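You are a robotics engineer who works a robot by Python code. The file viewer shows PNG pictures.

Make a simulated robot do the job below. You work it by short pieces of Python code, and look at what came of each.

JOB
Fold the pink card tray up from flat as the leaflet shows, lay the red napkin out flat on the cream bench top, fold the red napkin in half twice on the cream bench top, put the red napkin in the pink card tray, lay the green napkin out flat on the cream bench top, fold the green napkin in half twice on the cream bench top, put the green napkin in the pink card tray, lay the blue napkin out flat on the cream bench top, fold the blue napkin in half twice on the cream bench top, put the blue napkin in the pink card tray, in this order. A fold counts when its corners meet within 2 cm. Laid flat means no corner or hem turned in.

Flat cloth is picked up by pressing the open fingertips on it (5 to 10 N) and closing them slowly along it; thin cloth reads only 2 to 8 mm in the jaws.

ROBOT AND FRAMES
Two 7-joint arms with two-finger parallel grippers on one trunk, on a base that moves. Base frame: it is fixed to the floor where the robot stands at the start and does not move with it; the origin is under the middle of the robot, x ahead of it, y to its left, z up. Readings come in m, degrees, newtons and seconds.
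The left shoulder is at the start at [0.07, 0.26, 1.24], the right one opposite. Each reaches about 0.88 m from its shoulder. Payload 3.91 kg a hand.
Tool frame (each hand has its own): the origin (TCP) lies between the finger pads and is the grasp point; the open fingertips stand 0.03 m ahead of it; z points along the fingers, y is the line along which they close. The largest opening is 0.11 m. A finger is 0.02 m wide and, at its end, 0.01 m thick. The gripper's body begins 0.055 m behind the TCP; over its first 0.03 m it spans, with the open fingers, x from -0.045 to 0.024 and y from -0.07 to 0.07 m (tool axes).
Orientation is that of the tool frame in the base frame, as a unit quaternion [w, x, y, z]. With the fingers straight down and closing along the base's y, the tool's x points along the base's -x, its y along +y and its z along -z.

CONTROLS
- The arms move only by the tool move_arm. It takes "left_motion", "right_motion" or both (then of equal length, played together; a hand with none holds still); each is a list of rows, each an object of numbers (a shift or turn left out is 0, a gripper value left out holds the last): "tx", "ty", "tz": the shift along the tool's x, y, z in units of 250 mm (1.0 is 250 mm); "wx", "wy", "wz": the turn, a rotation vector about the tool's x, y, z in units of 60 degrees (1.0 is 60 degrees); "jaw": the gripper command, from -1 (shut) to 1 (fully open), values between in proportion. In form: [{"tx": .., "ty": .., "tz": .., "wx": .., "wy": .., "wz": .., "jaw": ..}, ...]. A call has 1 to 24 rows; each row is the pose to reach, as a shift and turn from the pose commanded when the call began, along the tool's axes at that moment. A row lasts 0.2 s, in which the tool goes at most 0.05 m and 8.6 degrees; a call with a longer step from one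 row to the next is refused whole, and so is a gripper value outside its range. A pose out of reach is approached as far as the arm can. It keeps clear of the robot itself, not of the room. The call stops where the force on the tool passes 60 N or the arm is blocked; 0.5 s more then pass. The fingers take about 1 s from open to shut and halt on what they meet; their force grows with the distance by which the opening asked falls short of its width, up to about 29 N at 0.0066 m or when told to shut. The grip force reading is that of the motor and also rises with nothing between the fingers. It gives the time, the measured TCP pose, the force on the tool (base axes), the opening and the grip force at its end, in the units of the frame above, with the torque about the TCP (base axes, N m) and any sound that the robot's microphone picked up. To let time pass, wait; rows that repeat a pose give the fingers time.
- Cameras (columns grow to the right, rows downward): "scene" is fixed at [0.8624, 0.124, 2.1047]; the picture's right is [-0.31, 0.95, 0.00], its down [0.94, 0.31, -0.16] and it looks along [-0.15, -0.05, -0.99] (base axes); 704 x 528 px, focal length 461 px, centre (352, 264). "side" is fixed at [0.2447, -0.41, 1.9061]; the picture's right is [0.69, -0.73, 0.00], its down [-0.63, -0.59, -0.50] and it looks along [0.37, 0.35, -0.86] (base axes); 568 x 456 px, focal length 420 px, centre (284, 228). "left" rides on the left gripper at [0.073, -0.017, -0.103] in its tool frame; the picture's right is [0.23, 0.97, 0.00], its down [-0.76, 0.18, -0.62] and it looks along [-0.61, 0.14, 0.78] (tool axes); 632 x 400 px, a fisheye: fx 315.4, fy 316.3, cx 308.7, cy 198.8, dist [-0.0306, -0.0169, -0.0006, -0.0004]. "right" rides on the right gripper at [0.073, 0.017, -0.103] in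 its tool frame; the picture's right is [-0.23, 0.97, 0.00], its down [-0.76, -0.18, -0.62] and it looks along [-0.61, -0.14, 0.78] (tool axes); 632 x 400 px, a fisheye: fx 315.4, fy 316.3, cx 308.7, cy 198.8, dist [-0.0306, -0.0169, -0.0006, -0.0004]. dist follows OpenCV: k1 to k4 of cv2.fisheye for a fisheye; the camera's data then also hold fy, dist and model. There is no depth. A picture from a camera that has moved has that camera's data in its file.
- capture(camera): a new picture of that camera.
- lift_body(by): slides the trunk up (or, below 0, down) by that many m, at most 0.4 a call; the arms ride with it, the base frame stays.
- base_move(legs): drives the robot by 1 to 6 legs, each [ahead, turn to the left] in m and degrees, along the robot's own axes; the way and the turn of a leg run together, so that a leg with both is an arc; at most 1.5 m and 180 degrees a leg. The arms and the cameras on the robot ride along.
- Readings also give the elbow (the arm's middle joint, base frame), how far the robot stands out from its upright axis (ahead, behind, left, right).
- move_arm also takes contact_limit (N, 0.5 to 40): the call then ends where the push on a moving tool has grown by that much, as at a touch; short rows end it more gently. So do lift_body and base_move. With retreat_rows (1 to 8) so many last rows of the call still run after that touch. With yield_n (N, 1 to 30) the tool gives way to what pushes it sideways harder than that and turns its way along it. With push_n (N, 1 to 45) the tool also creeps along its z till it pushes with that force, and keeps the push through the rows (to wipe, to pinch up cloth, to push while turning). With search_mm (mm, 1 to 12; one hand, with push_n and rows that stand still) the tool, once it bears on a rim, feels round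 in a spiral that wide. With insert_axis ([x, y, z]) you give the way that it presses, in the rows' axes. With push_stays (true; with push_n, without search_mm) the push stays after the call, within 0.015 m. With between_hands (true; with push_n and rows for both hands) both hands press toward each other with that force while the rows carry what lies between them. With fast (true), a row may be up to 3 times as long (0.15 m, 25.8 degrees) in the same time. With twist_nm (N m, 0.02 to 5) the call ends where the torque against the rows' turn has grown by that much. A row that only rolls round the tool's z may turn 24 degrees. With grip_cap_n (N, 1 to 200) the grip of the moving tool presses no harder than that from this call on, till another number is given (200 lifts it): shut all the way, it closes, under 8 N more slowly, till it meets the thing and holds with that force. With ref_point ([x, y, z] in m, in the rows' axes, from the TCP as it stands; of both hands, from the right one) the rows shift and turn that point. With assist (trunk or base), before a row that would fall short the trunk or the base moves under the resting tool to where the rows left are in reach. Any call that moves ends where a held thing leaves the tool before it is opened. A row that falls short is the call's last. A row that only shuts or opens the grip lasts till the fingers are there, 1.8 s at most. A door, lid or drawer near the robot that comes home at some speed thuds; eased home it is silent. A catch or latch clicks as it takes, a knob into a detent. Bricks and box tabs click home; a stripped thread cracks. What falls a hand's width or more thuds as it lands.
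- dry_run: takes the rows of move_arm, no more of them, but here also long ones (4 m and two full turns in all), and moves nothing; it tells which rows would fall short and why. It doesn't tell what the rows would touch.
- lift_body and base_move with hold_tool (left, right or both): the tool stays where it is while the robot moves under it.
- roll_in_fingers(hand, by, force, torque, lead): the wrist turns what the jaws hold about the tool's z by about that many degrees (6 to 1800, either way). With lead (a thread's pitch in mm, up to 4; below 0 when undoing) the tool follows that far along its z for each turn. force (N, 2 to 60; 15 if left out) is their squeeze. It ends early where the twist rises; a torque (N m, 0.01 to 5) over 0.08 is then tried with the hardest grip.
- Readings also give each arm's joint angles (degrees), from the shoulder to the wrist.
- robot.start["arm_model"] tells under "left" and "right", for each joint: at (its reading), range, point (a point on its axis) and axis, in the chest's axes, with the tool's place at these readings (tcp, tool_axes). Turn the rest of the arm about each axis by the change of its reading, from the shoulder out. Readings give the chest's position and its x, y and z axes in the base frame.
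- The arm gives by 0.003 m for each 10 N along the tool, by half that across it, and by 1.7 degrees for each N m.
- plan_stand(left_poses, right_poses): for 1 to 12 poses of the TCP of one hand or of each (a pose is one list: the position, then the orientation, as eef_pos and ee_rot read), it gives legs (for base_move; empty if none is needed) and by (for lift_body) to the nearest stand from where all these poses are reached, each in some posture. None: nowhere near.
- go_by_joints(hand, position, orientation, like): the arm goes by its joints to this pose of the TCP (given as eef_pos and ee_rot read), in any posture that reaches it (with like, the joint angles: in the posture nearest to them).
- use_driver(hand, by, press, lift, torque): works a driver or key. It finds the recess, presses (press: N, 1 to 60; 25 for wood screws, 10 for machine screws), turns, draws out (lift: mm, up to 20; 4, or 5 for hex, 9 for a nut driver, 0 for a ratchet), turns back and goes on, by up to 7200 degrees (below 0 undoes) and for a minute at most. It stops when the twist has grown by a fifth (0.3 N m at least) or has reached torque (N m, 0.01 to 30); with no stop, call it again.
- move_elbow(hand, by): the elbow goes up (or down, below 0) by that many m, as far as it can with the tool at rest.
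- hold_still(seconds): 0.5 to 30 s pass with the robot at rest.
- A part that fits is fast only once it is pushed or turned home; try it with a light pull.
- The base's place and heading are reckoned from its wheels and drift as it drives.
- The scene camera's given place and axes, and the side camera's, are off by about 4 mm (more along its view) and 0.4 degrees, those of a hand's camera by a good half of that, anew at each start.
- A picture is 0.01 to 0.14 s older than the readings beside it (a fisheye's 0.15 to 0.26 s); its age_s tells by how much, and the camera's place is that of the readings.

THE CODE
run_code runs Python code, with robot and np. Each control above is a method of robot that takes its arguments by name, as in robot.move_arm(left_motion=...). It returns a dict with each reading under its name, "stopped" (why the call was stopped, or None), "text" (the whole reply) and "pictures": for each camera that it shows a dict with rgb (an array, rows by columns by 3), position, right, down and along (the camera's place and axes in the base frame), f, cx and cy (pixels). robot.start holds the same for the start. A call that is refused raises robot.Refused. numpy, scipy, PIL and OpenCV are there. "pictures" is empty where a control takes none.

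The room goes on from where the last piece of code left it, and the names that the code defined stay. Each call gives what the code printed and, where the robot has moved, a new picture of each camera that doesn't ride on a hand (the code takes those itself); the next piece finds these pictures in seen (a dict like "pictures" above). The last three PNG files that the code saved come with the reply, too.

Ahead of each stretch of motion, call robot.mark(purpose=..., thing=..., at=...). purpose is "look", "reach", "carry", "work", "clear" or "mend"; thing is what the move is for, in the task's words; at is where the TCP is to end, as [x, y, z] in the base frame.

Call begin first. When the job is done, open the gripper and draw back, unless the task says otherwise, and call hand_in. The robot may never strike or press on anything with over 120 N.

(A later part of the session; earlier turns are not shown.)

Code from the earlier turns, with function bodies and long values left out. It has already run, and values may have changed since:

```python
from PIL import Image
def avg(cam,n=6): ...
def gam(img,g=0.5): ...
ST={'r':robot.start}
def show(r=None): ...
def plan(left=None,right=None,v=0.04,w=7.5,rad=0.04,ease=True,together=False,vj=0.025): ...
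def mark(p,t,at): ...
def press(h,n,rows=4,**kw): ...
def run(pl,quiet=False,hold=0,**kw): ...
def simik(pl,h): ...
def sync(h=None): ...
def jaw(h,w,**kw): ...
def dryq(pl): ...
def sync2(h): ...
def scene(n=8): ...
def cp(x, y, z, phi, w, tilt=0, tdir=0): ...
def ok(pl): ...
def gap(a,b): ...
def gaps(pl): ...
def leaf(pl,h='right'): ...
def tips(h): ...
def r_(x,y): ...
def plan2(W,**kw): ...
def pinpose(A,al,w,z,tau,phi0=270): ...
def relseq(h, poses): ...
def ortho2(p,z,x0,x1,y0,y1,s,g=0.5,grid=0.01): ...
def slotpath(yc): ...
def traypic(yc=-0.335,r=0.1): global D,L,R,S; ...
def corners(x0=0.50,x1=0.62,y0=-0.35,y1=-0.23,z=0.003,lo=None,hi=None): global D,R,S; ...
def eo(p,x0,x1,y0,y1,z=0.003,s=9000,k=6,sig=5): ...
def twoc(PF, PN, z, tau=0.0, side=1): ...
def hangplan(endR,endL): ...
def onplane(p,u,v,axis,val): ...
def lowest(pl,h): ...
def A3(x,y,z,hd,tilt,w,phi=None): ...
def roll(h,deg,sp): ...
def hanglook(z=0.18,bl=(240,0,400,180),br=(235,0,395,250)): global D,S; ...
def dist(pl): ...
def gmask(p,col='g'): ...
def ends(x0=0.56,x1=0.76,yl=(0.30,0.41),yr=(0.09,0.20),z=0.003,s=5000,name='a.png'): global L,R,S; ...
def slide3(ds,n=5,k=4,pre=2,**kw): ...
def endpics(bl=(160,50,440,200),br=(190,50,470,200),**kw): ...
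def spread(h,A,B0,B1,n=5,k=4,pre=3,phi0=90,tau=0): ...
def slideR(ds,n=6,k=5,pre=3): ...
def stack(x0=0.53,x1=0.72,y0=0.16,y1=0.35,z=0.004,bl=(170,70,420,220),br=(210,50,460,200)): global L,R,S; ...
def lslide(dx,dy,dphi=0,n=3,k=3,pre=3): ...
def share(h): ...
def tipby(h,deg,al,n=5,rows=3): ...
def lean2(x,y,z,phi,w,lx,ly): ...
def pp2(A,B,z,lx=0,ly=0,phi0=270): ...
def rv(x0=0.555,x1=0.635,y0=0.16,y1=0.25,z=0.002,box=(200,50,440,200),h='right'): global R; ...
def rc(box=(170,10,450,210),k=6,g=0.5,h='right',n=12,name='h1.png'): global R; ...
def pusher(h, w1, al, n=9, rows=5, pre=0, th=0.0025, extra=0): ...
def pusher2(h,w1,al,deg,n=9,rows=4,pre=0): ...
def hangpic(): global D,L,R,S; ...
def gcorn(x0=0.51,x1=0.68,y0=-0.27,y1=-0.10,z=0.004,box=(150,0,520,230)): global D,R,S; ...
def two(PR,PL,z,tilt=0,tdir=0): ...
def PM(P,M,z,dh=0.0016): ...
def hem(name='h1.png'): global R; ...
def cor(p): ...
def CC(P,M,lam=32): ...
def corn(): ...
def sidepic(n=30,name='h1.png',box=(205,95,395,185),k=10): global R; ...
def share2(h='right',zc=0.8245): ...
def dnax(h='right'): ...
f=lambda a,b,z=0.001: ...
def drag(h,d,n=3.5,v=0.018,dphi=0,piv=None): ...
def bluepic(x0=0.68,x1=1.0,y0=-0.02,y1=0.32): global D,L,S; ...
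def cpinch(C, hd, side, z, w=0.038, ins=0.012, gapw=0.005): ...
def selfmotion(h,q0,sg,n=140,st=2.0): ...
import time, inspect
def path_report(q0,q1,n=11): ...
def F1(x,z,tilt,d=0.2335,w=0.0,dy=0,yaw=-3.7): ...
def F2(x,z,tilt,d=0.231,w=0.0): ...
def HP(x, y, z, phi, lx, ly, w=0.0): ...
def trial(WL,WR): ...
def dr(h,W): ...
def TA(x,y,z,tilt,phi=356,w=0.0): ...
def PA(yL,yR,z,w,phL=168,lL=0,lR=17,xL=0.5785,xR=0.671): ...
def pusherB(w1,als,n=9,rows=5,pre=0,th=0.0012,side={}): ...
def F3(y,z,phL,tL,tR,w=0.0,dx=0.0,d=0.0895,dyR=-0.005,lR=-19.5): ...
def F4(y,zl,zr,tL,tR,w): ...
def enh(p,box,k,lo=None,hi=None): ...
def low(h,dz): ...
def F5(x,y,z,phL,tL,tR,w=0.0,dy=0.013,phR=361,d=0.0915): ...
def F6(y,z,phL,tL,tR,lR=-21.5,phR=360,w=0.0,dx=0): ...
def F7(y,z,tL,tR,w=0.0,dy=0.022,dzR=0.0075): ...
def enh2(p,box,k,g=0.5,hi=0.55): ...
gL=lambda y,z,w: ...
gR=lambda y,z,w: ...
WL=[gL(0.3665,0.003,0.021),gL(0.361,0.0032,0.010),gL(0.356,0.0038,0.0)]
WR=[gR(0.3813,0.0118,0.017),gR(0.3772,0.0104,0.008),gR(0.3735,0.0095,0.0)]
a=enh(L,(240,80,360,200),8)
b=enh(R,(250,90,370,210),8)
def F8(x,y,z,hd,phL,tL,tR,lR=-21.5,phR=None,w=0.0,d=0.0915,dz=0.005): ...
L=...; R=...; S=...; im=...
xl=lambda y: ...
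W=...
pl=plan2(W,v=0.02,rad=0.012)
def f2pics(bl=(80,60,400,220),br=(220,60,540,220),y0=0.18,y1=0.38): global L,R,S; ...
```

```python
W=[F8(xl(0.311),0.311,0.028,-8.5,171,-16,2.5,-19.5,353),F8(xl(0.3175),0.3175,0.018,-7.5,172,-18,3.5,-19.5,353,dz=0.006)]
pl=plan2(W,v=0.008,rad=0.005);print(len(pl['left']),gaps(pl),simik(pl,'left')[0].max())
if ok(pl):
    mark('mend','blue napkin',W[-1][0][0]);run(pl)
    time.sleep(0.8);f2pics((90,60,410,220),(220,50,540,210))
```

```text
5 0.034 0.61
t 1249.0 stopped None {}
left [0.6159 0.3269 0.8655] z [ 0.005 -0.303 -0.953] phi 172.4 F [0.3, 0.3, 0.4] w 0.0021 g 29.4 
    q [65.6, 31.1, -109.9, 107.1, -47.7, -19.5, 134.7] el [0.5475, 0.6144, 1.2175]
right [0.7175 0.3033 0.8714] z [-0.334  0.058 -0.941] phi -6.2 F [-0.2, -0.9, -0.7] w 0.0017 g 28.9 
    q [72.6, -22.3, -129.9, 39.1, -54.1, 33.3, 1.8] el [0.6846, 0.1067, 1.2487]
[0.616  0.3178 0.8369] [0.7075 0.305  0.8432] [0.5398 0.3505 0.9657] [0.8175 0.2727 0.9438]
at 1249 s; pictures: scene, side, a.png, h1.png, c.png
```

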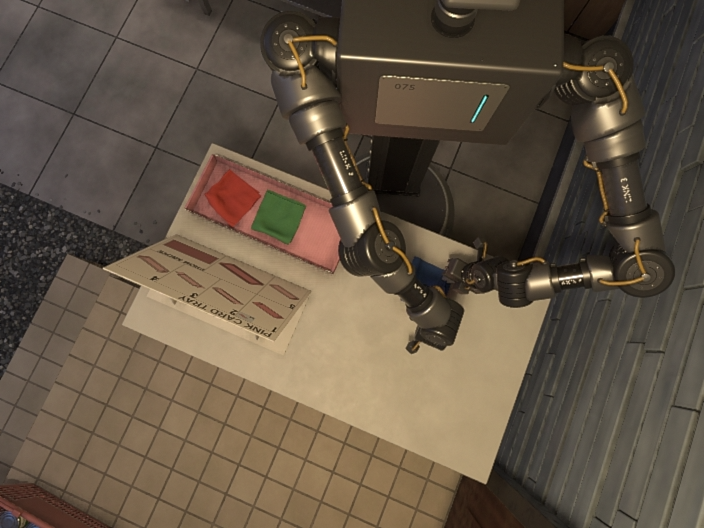

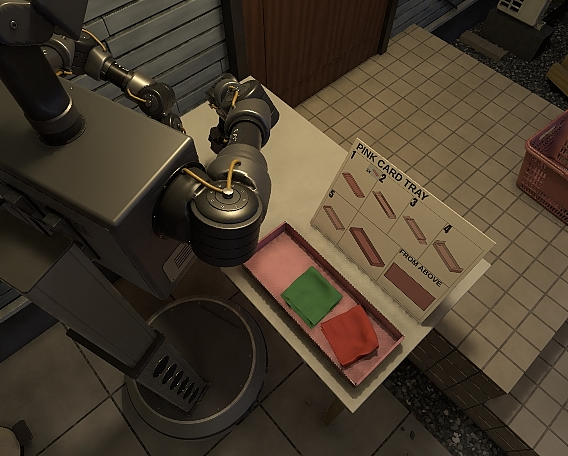

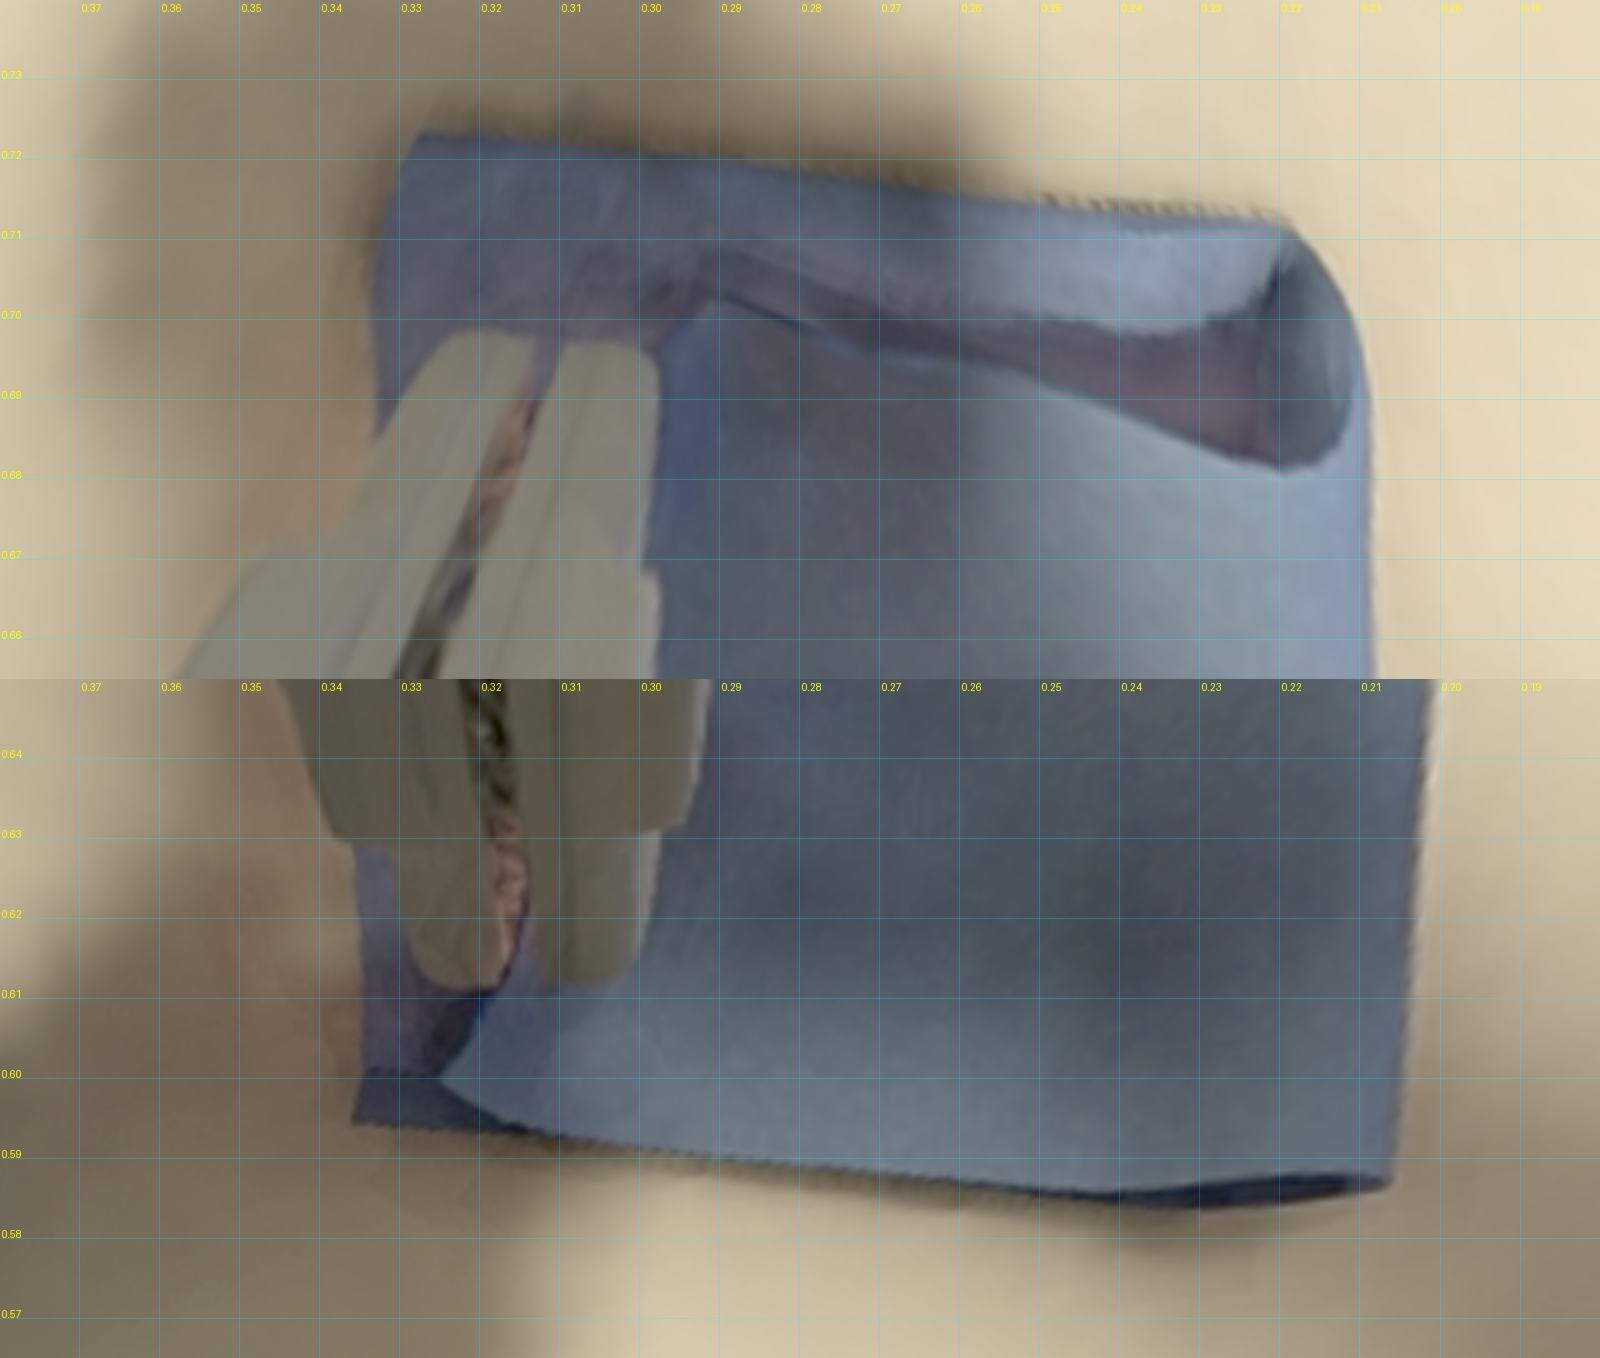

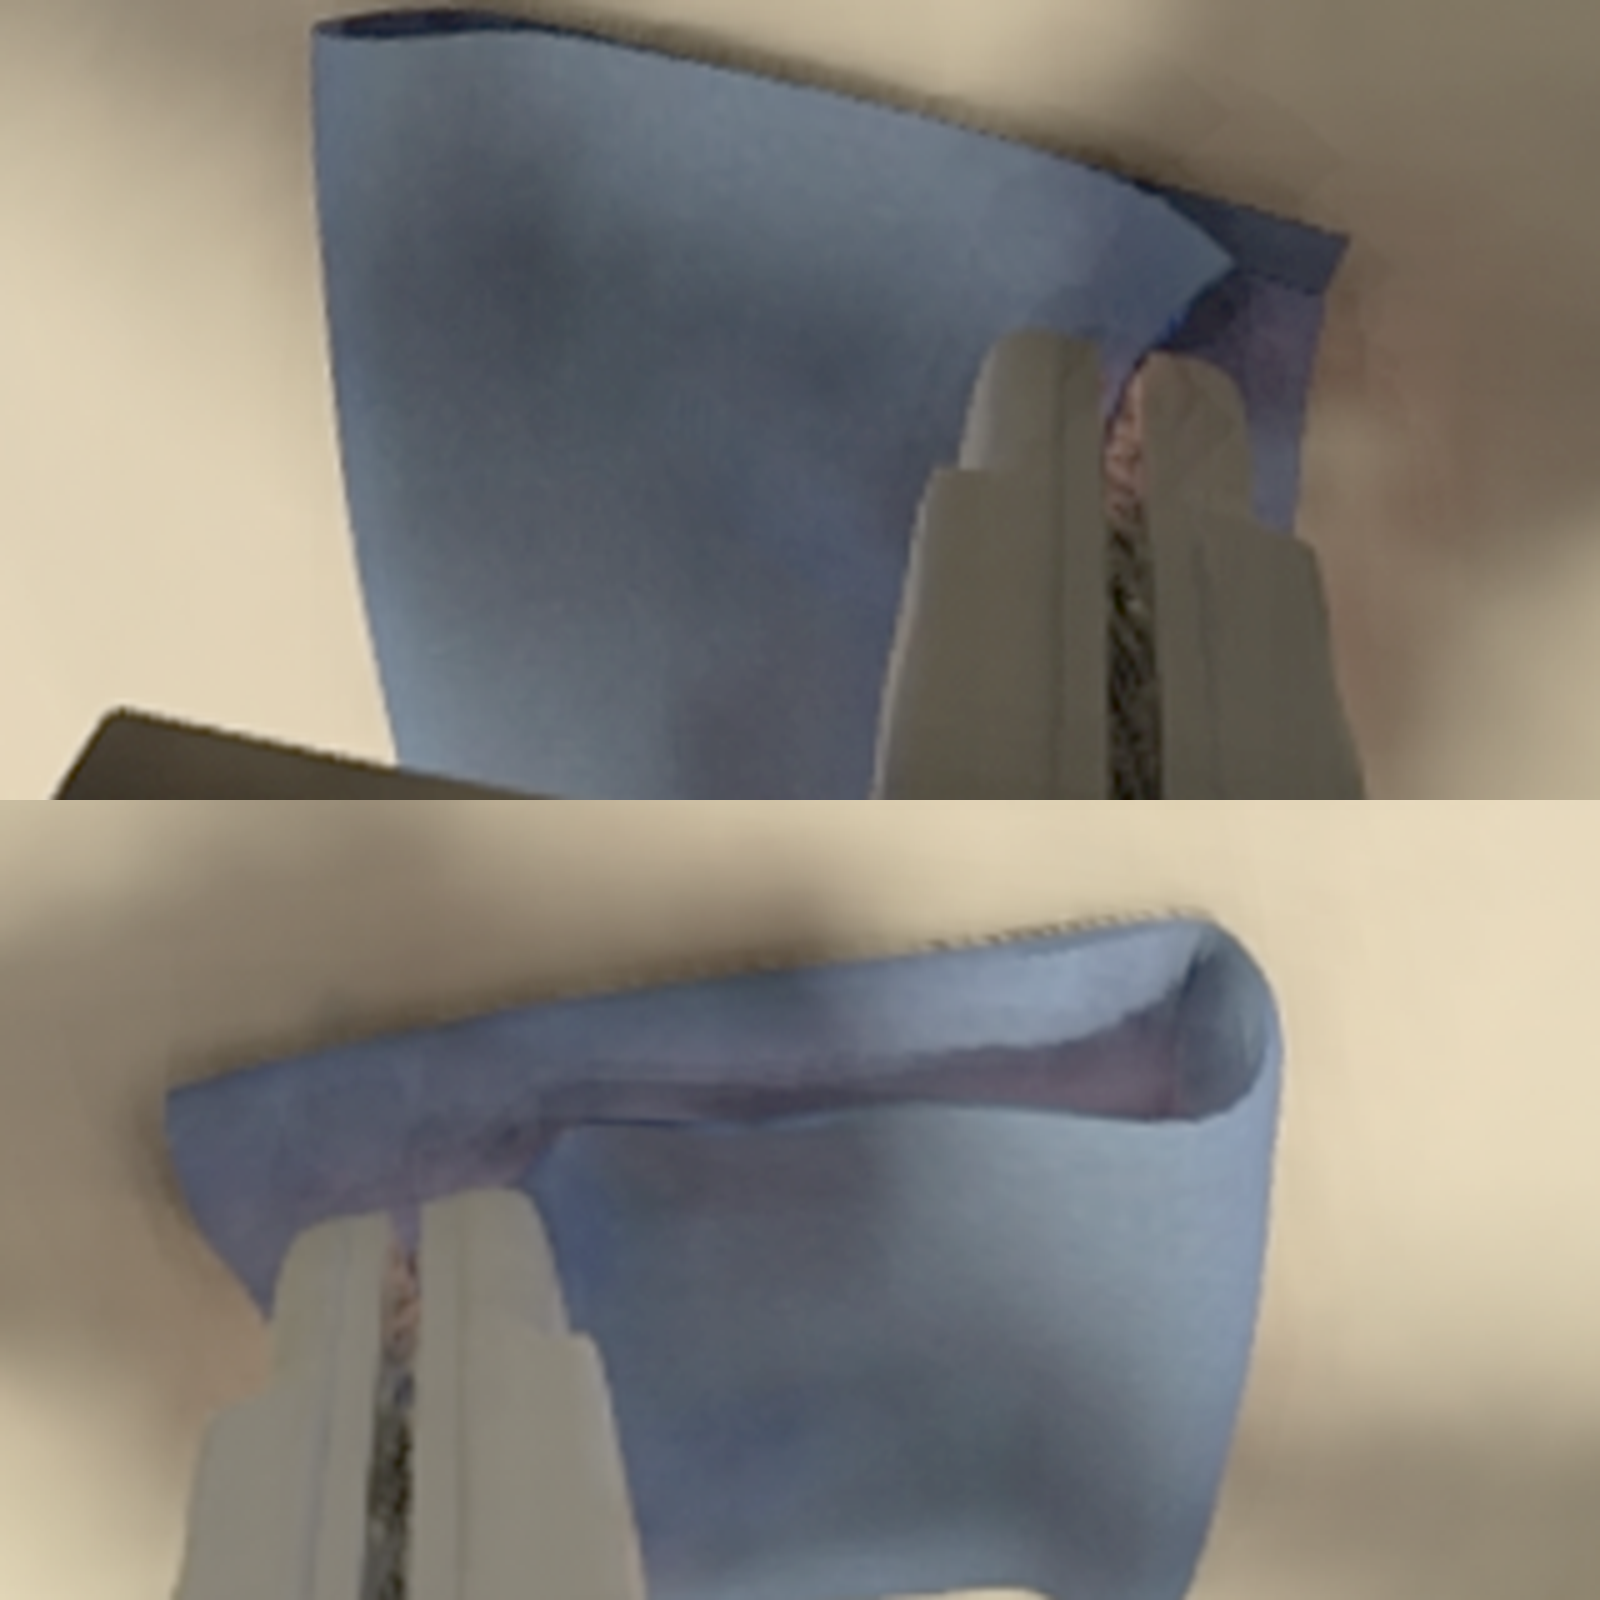

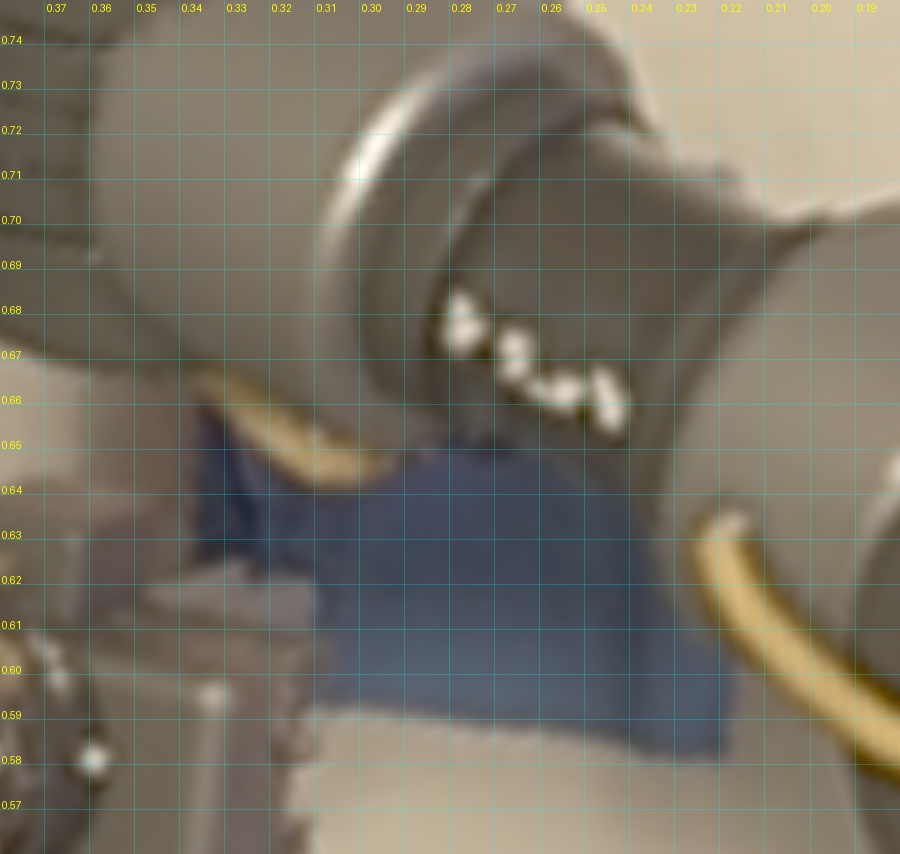

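```python
W=[F8(xl(0.320),0.320,0.0175,-7.5,172,-17,4.5,-19.5,353,dz=0.006),F8(xl(0.331),0.331,0.0165,-7.5,172,-13,7.5,-19.5,353,dz=0.0085,w=0.022),F8(xl(0.335),0.335,0.042,-7.5,172,-8,8,-19.5,353,dz=0.012,w=0.028)]
pl=plan2(W,v=0.012,vj=0.01,rad=0.003);print(len(pl['left']),gaps(pl),simik(pl,'left')[0].max())
if ok(pl):
    mark('clear','blue napkin',W[-1][0][0]);run(pl)
    time.sleep(1.5);f2pics((90,40,410,200),(200,30,520,190))
```

```text
7 0.035 0.61
t 1251.2 stopped None {}
left [0.6173 0.3402 0.8916] z [ 0.004 -0.142 -0.99 ] phi 172.0 F [-0.5, 0.1, 0.1] w 0.0281 g 0.1 
    q [70.8, 27.0, -110.7, 111.0, -59.7, -23.3, 147.1] el [0.5784, 0.594, 1.2383]
right [0.7197 0.3177 0.902 ] z [-0.34   0.13  -0.931] phi -4.2 F [0.7, 1.2, 0.4] w 0.0276 g 0.1 
    q [76.0, -18.8, -123.3, 46.3, -53.4, 29.5, 2.4] el [0.7056, 0.0923, 1.2654]
[0.6174 0.3359 0.8619] [0.7095 0.3216 0.8741] [0.5429 0.3481 0.9945] [0.8194 0.2831 0.9716]
at 1251 s; pictures: scene, side, a.png, h1.png, c.png
```

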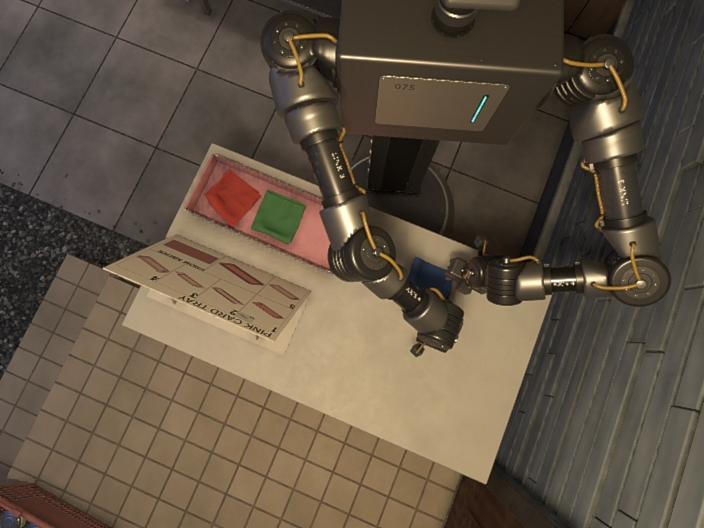

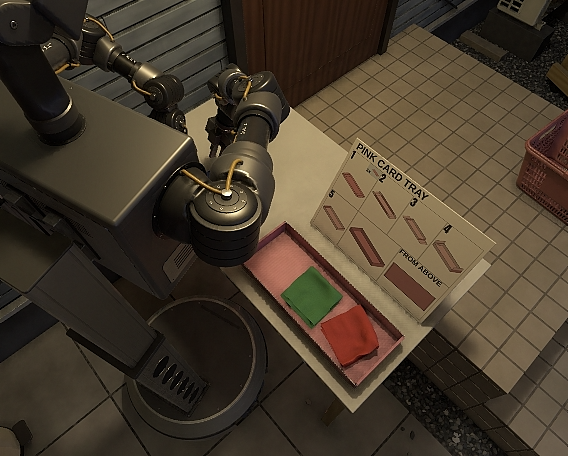

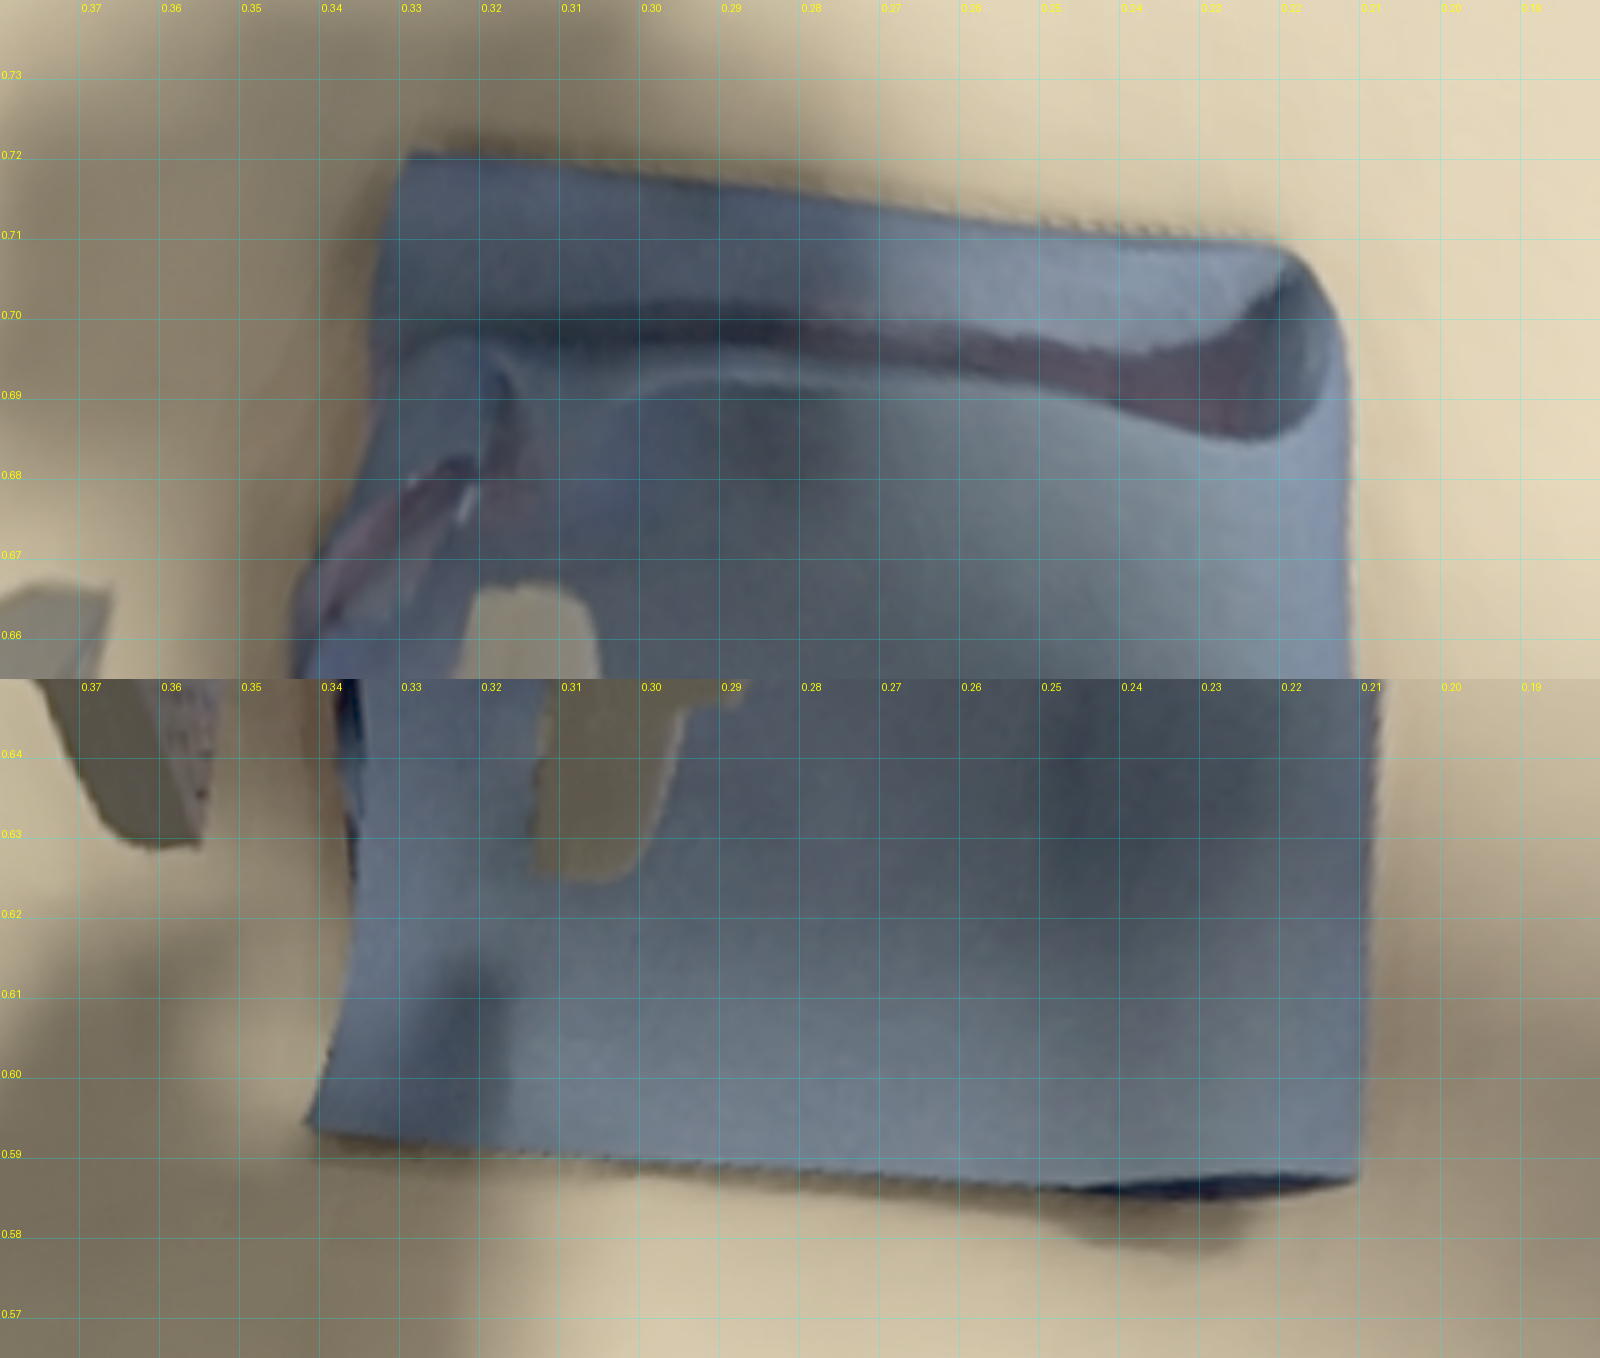

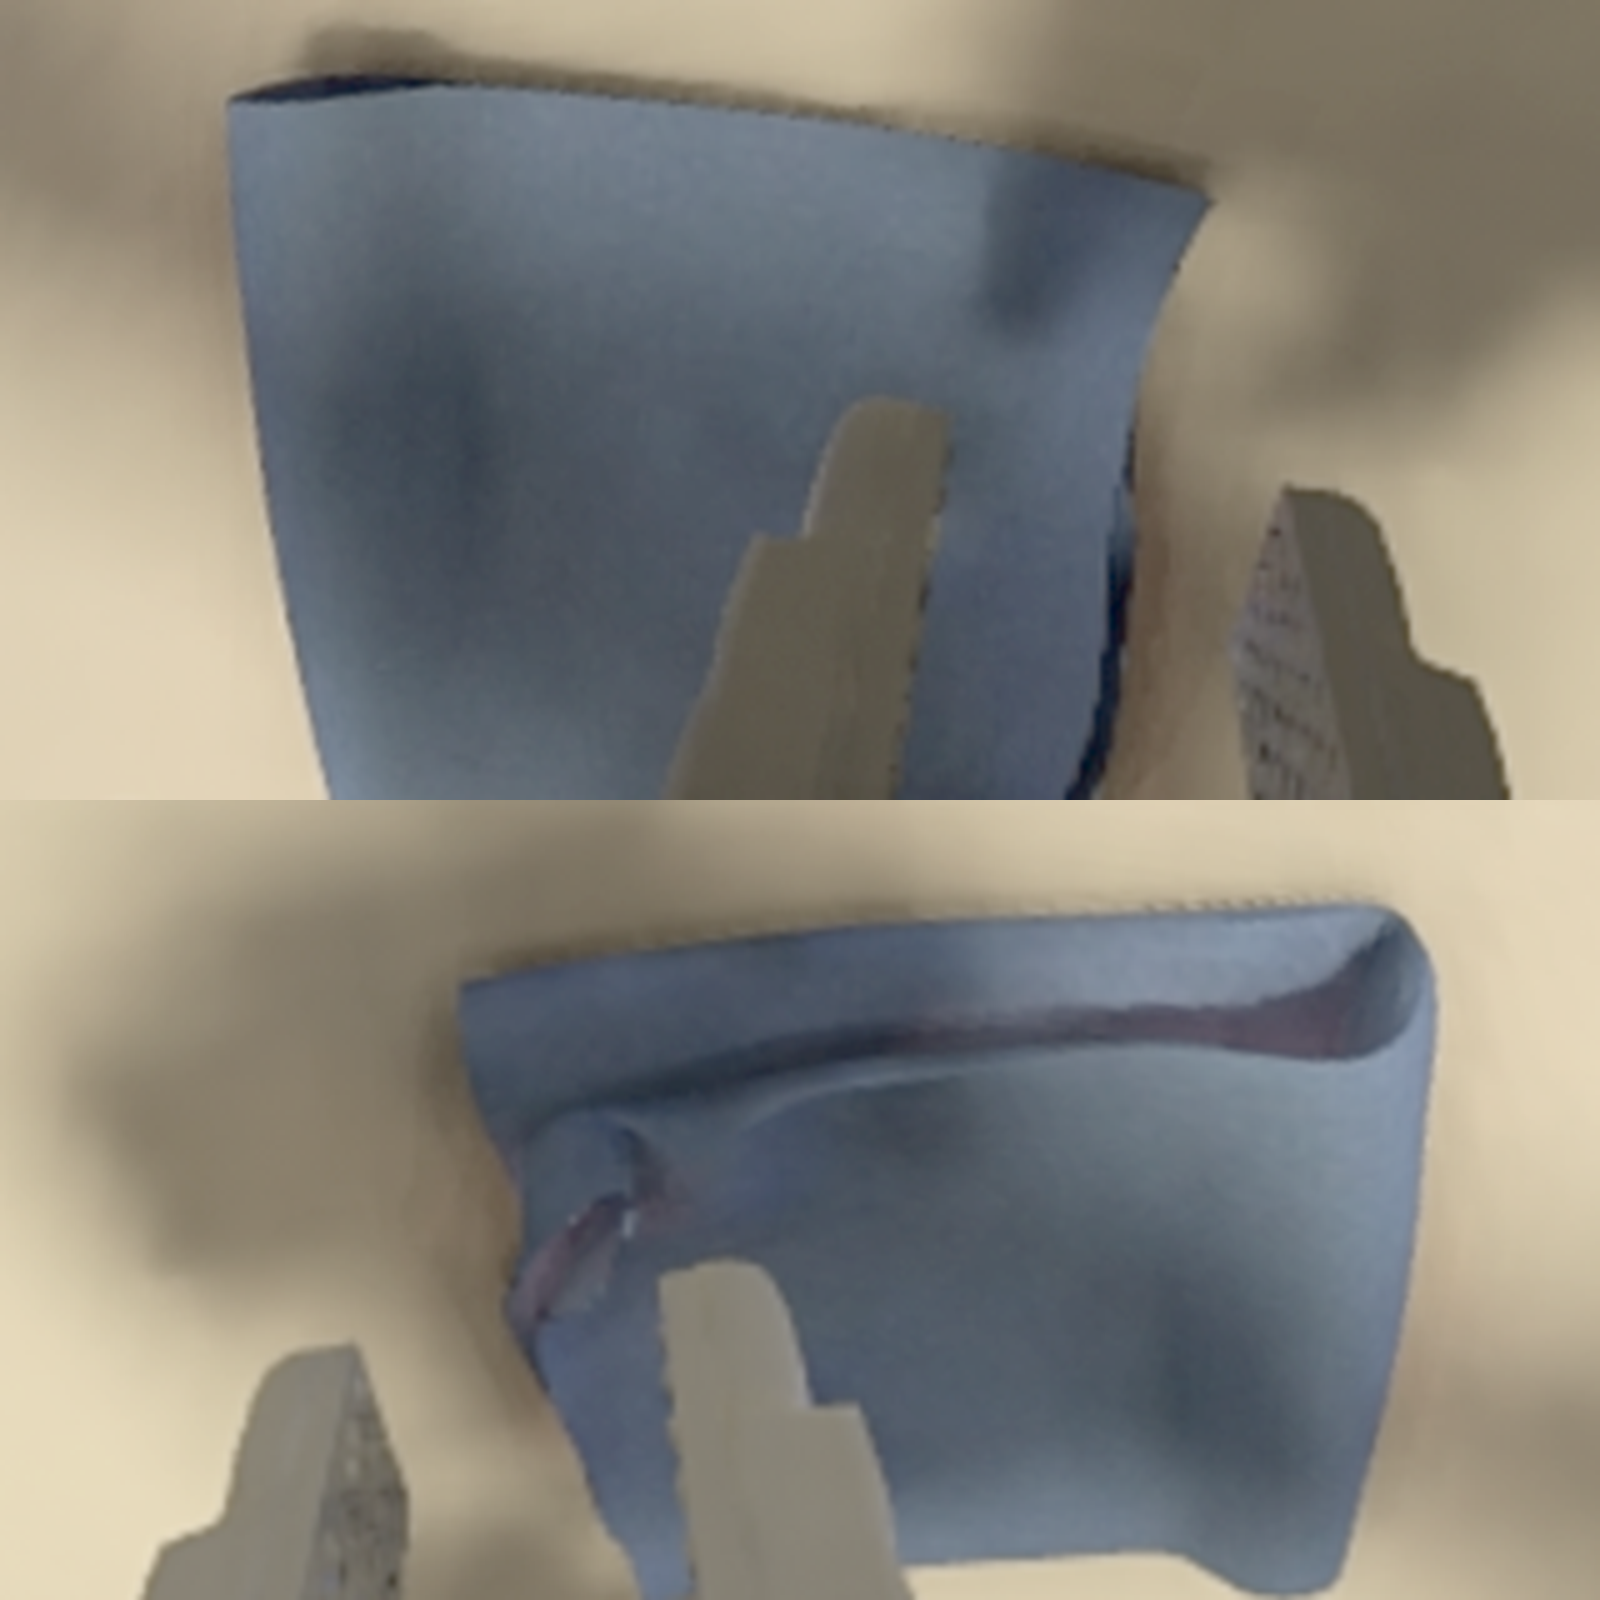

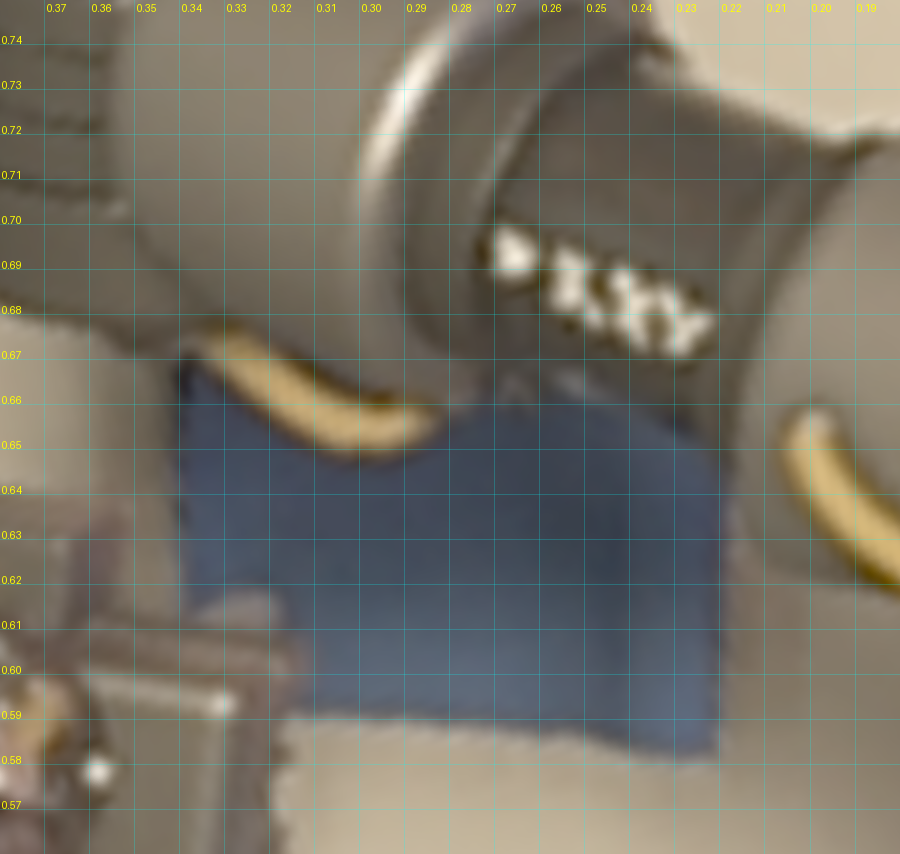

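```python
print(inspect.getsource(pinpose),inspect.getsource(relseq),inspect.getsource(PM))
sync('left');sync('right')
def PI(w,z,tau=2.0,A=(0.7035,0.274),hd=82):
    u=np.array([np.cos(np.radians(hd)),np.sin(np.radians(hd))]);c=np.array(A)+u*(w+0.012)/2
    return cp(c[0],c[1],z,270+hd,w,tau,hd)
WL=[cp(0.605,0.36,0.075,172,0.04,2,90),cp(0.585,0.385,0.115,170,0.06,8,90)]
WR=[HP(0.707,0.298,0.048,353,-11,5,0.014),PI(0.006,0.028),PI(0.004,0.005)]
pl=plan(left=WL,right=WR,v=0.022,rad=0.01)
print(len(pl['left']),gaps(pl),simik(pl,'left')[0].max())
pl2={'right':pl['right']+[PI(0.025,0.003,2.3),PI(0.048,0.003,2.5)]};print(dryq(pl2),gap(WL[-1],pl2['right'][-1]),gap(WL[-1],cp(0.65,0.24,0.003,357,0.058)))
```

```text
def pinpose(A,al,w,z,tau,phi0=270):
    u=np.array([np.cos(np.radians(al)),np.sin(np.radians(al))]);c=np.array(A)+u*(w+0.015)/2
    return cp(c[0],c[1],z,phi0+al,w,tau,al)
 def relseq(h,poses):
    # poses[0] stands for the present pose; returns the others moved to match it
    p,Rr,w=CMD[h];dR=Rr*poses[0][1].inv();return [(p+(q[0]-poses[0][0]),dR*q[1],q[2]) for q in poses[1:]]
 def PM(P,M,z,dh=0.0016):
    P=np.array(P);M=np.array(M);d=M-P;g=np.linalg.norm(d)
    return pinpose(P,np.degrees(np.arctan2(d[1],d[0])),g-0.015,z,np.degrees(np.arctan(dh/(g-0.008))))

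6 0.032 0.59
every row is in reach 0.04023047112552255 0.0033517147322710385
at 1251 s; pictures: scene, side
```

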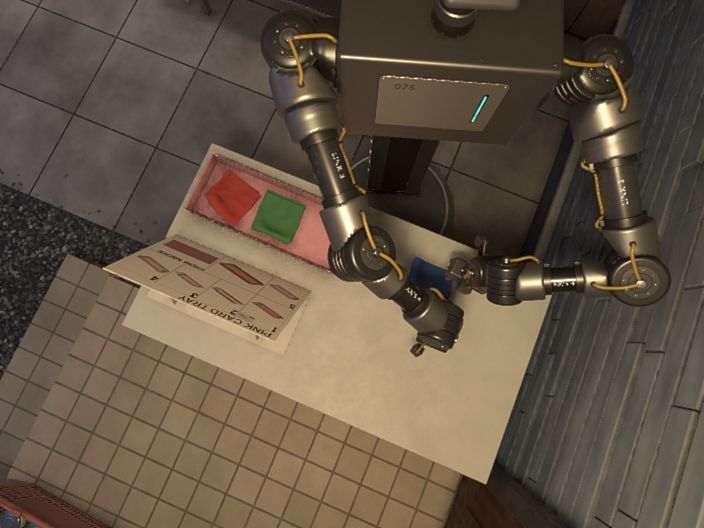

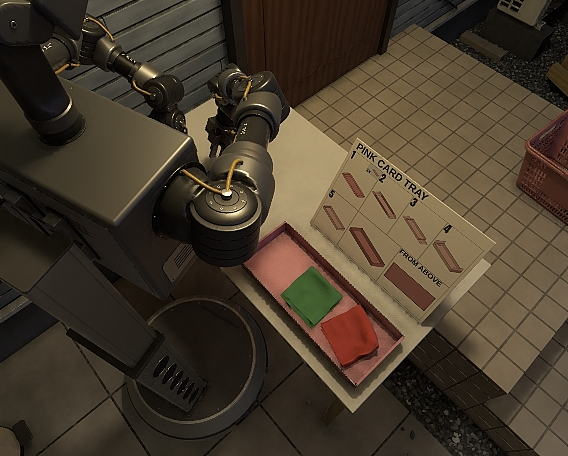

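```python
R1=PI(0.048,0.003,2.5);R2=cp(0.65,0.24,0.003,357,0.058);R3=cp(0.65,0.24,0.08,357,0.058)
for P in [(0.56,0.42,0.14,170,4,90),(0.58,0.43,0.18,160,0,90),(0.60,0.44,0.20,140,0,90),(0.62,0.44,0.16,110,4,90),(0.66,0.45,0.18,100,0,90),(0.70,0.46,0.16,100,0,90),(0.74,0.47,0.16,100,0,90)]:
    E=cp(P[0],P[1],P[2],P[3],0.06,P[4],P[5])
    p_=plan(left=[cp(0.605,0.365,0.08,170,0.04,2,90),E],v=0.035)
    print(P,[round(float(gap(E,b)),3) for b in (R1,R2,R3)],simik(p_,'left')[0].max(),simik(p_,'left')[1],dryq(p_)[:60])
```

```text
(0.56, 0.42, 0.14, 170, 4, 90) [0.073, 0.046, 0.041] 0.62 [  85.   31. -114.  136.  -78.  -22.  170.] every row is in reach
(0.58, 0.43, 0.18, 160, 0, 90) [0.066, 0.057, 0.057] 0.65 [  91.   38. -110.  135.  -76.  -13.  152.] every row is in reach
(0.6, 0.44, 0.2, 140, 0, 90) [0.067, 0.069, 0.068] 0.66 [  94.   39. -109.  133.  -76.   -9.  129.] every row is in reach
(0.62, 0.44, 0.16, 110, 4, 90) [0.051, 0.082, 0.077] 0.63 [  91.   33. -113.  125.  -75.  -13.   97.] every row is in reach
(0.66, 0.45, 0.18, 100, 0, 90) [0.057, 0.102, 0.102] 0.65 [  94.   36. -112.  118.  -71.   -6.   76.] every row is in reach
(0.7, 0.46, 0.16, 100, 0, 90) [0.059, 0.113, 0.105] 0.63 [  92.   33. -114.  106.  -68.   -4.   68.] every row is in reach
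(0.74, 0.47, 0.16, 100, 0, 90) [0.065, 0.125, 0.116] 0.62 [  93.   30. -115.   96.  -67.   -0.   62.] every row is in reach
at 1251 s; pictures: scene, side
```

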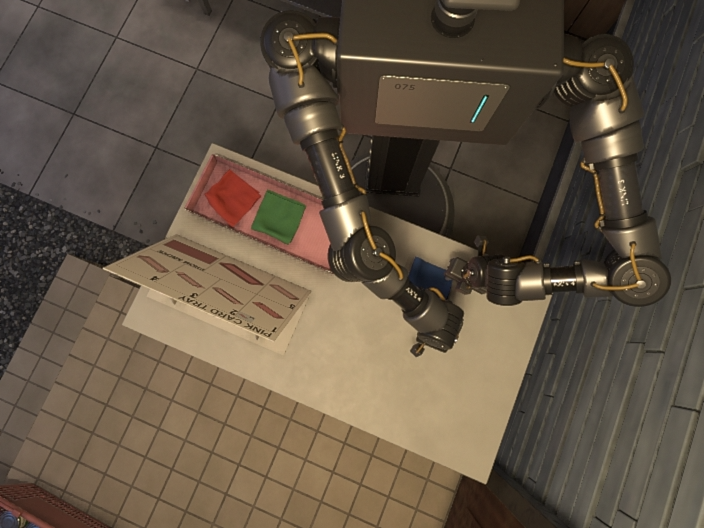

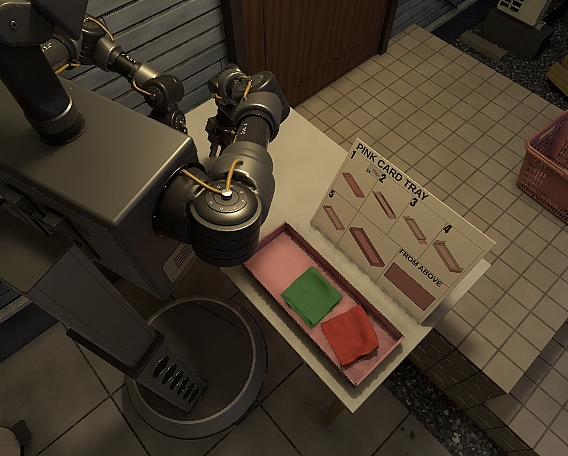

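```python
E=cp(0.61,0.425,0.115,112,0.06,6,90)
WL=[cp(0.607,0.368,0.072,160,0.04,1,90),E]
pl=plan(left=WL,right=WR,v=0.025,rad=0.012)
print([round(float(gap(E,b)),3) for b in (R1,R2,R3)],len(pl['left']),gaps(pl),simik(pl,'left')[0].max())
if ok(pl) and gaps(pl)>=0.02:
    mark('mend','blue napkin',WR[-1][0]);run(pl,quiet=True)
    press('right',5,3);sync2('right');share('right');show()
    R=avg('right',10);L=avg('left',10)
    Image.fromarray(gam(R['rgb'],0.5)).crop((170,50,490,230)).resize((1600,900),Image.LANCZOS).save('h1.png')
    Image.fromarray(gam(L['rgb'],0.5)).crop((170,100,490,300)).resize((1600,1000),Image.LANCZOS).save('a.png')
```

```text
[0.033, 0.062, 0.051] 11 0.031 0.61
  >> stops so far: 2, the hardest at 84 N
right F [ 0.3 -0.4  4.1] T [-0.03  0.05  0.  ] centre of push (tool x,y) -0.0135 0.0074 base [0.6893 0.2779 0.8226]
t 1254.6 stopped None {}
left [0.6106 0.4224 0.9677] z [-0.005  0.111 -0.994] phi 112.4 F [-0.2, 0.3, 0.5] w 0.0601 g 0.1 
    q [85.9, 27.9, -117.5, 122.1, -72.9, -19.2, 102.2] el [0.592, 0.6053, 1.3285]
right [0.7036 0.2823 0.8528] z [ 0.002  0.034 -0.999] phi -8.3 F [0.3, -0.4, 4.1] w 0.0037 g 0.6 
    q [71.3, -15.4, -119.6, 62.5, -58.5, -5.7, 12.8] el [0.7082, 0.0726, 1.2379]
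at 1255 s; pictures: scene, side, h1.png, a.png
```

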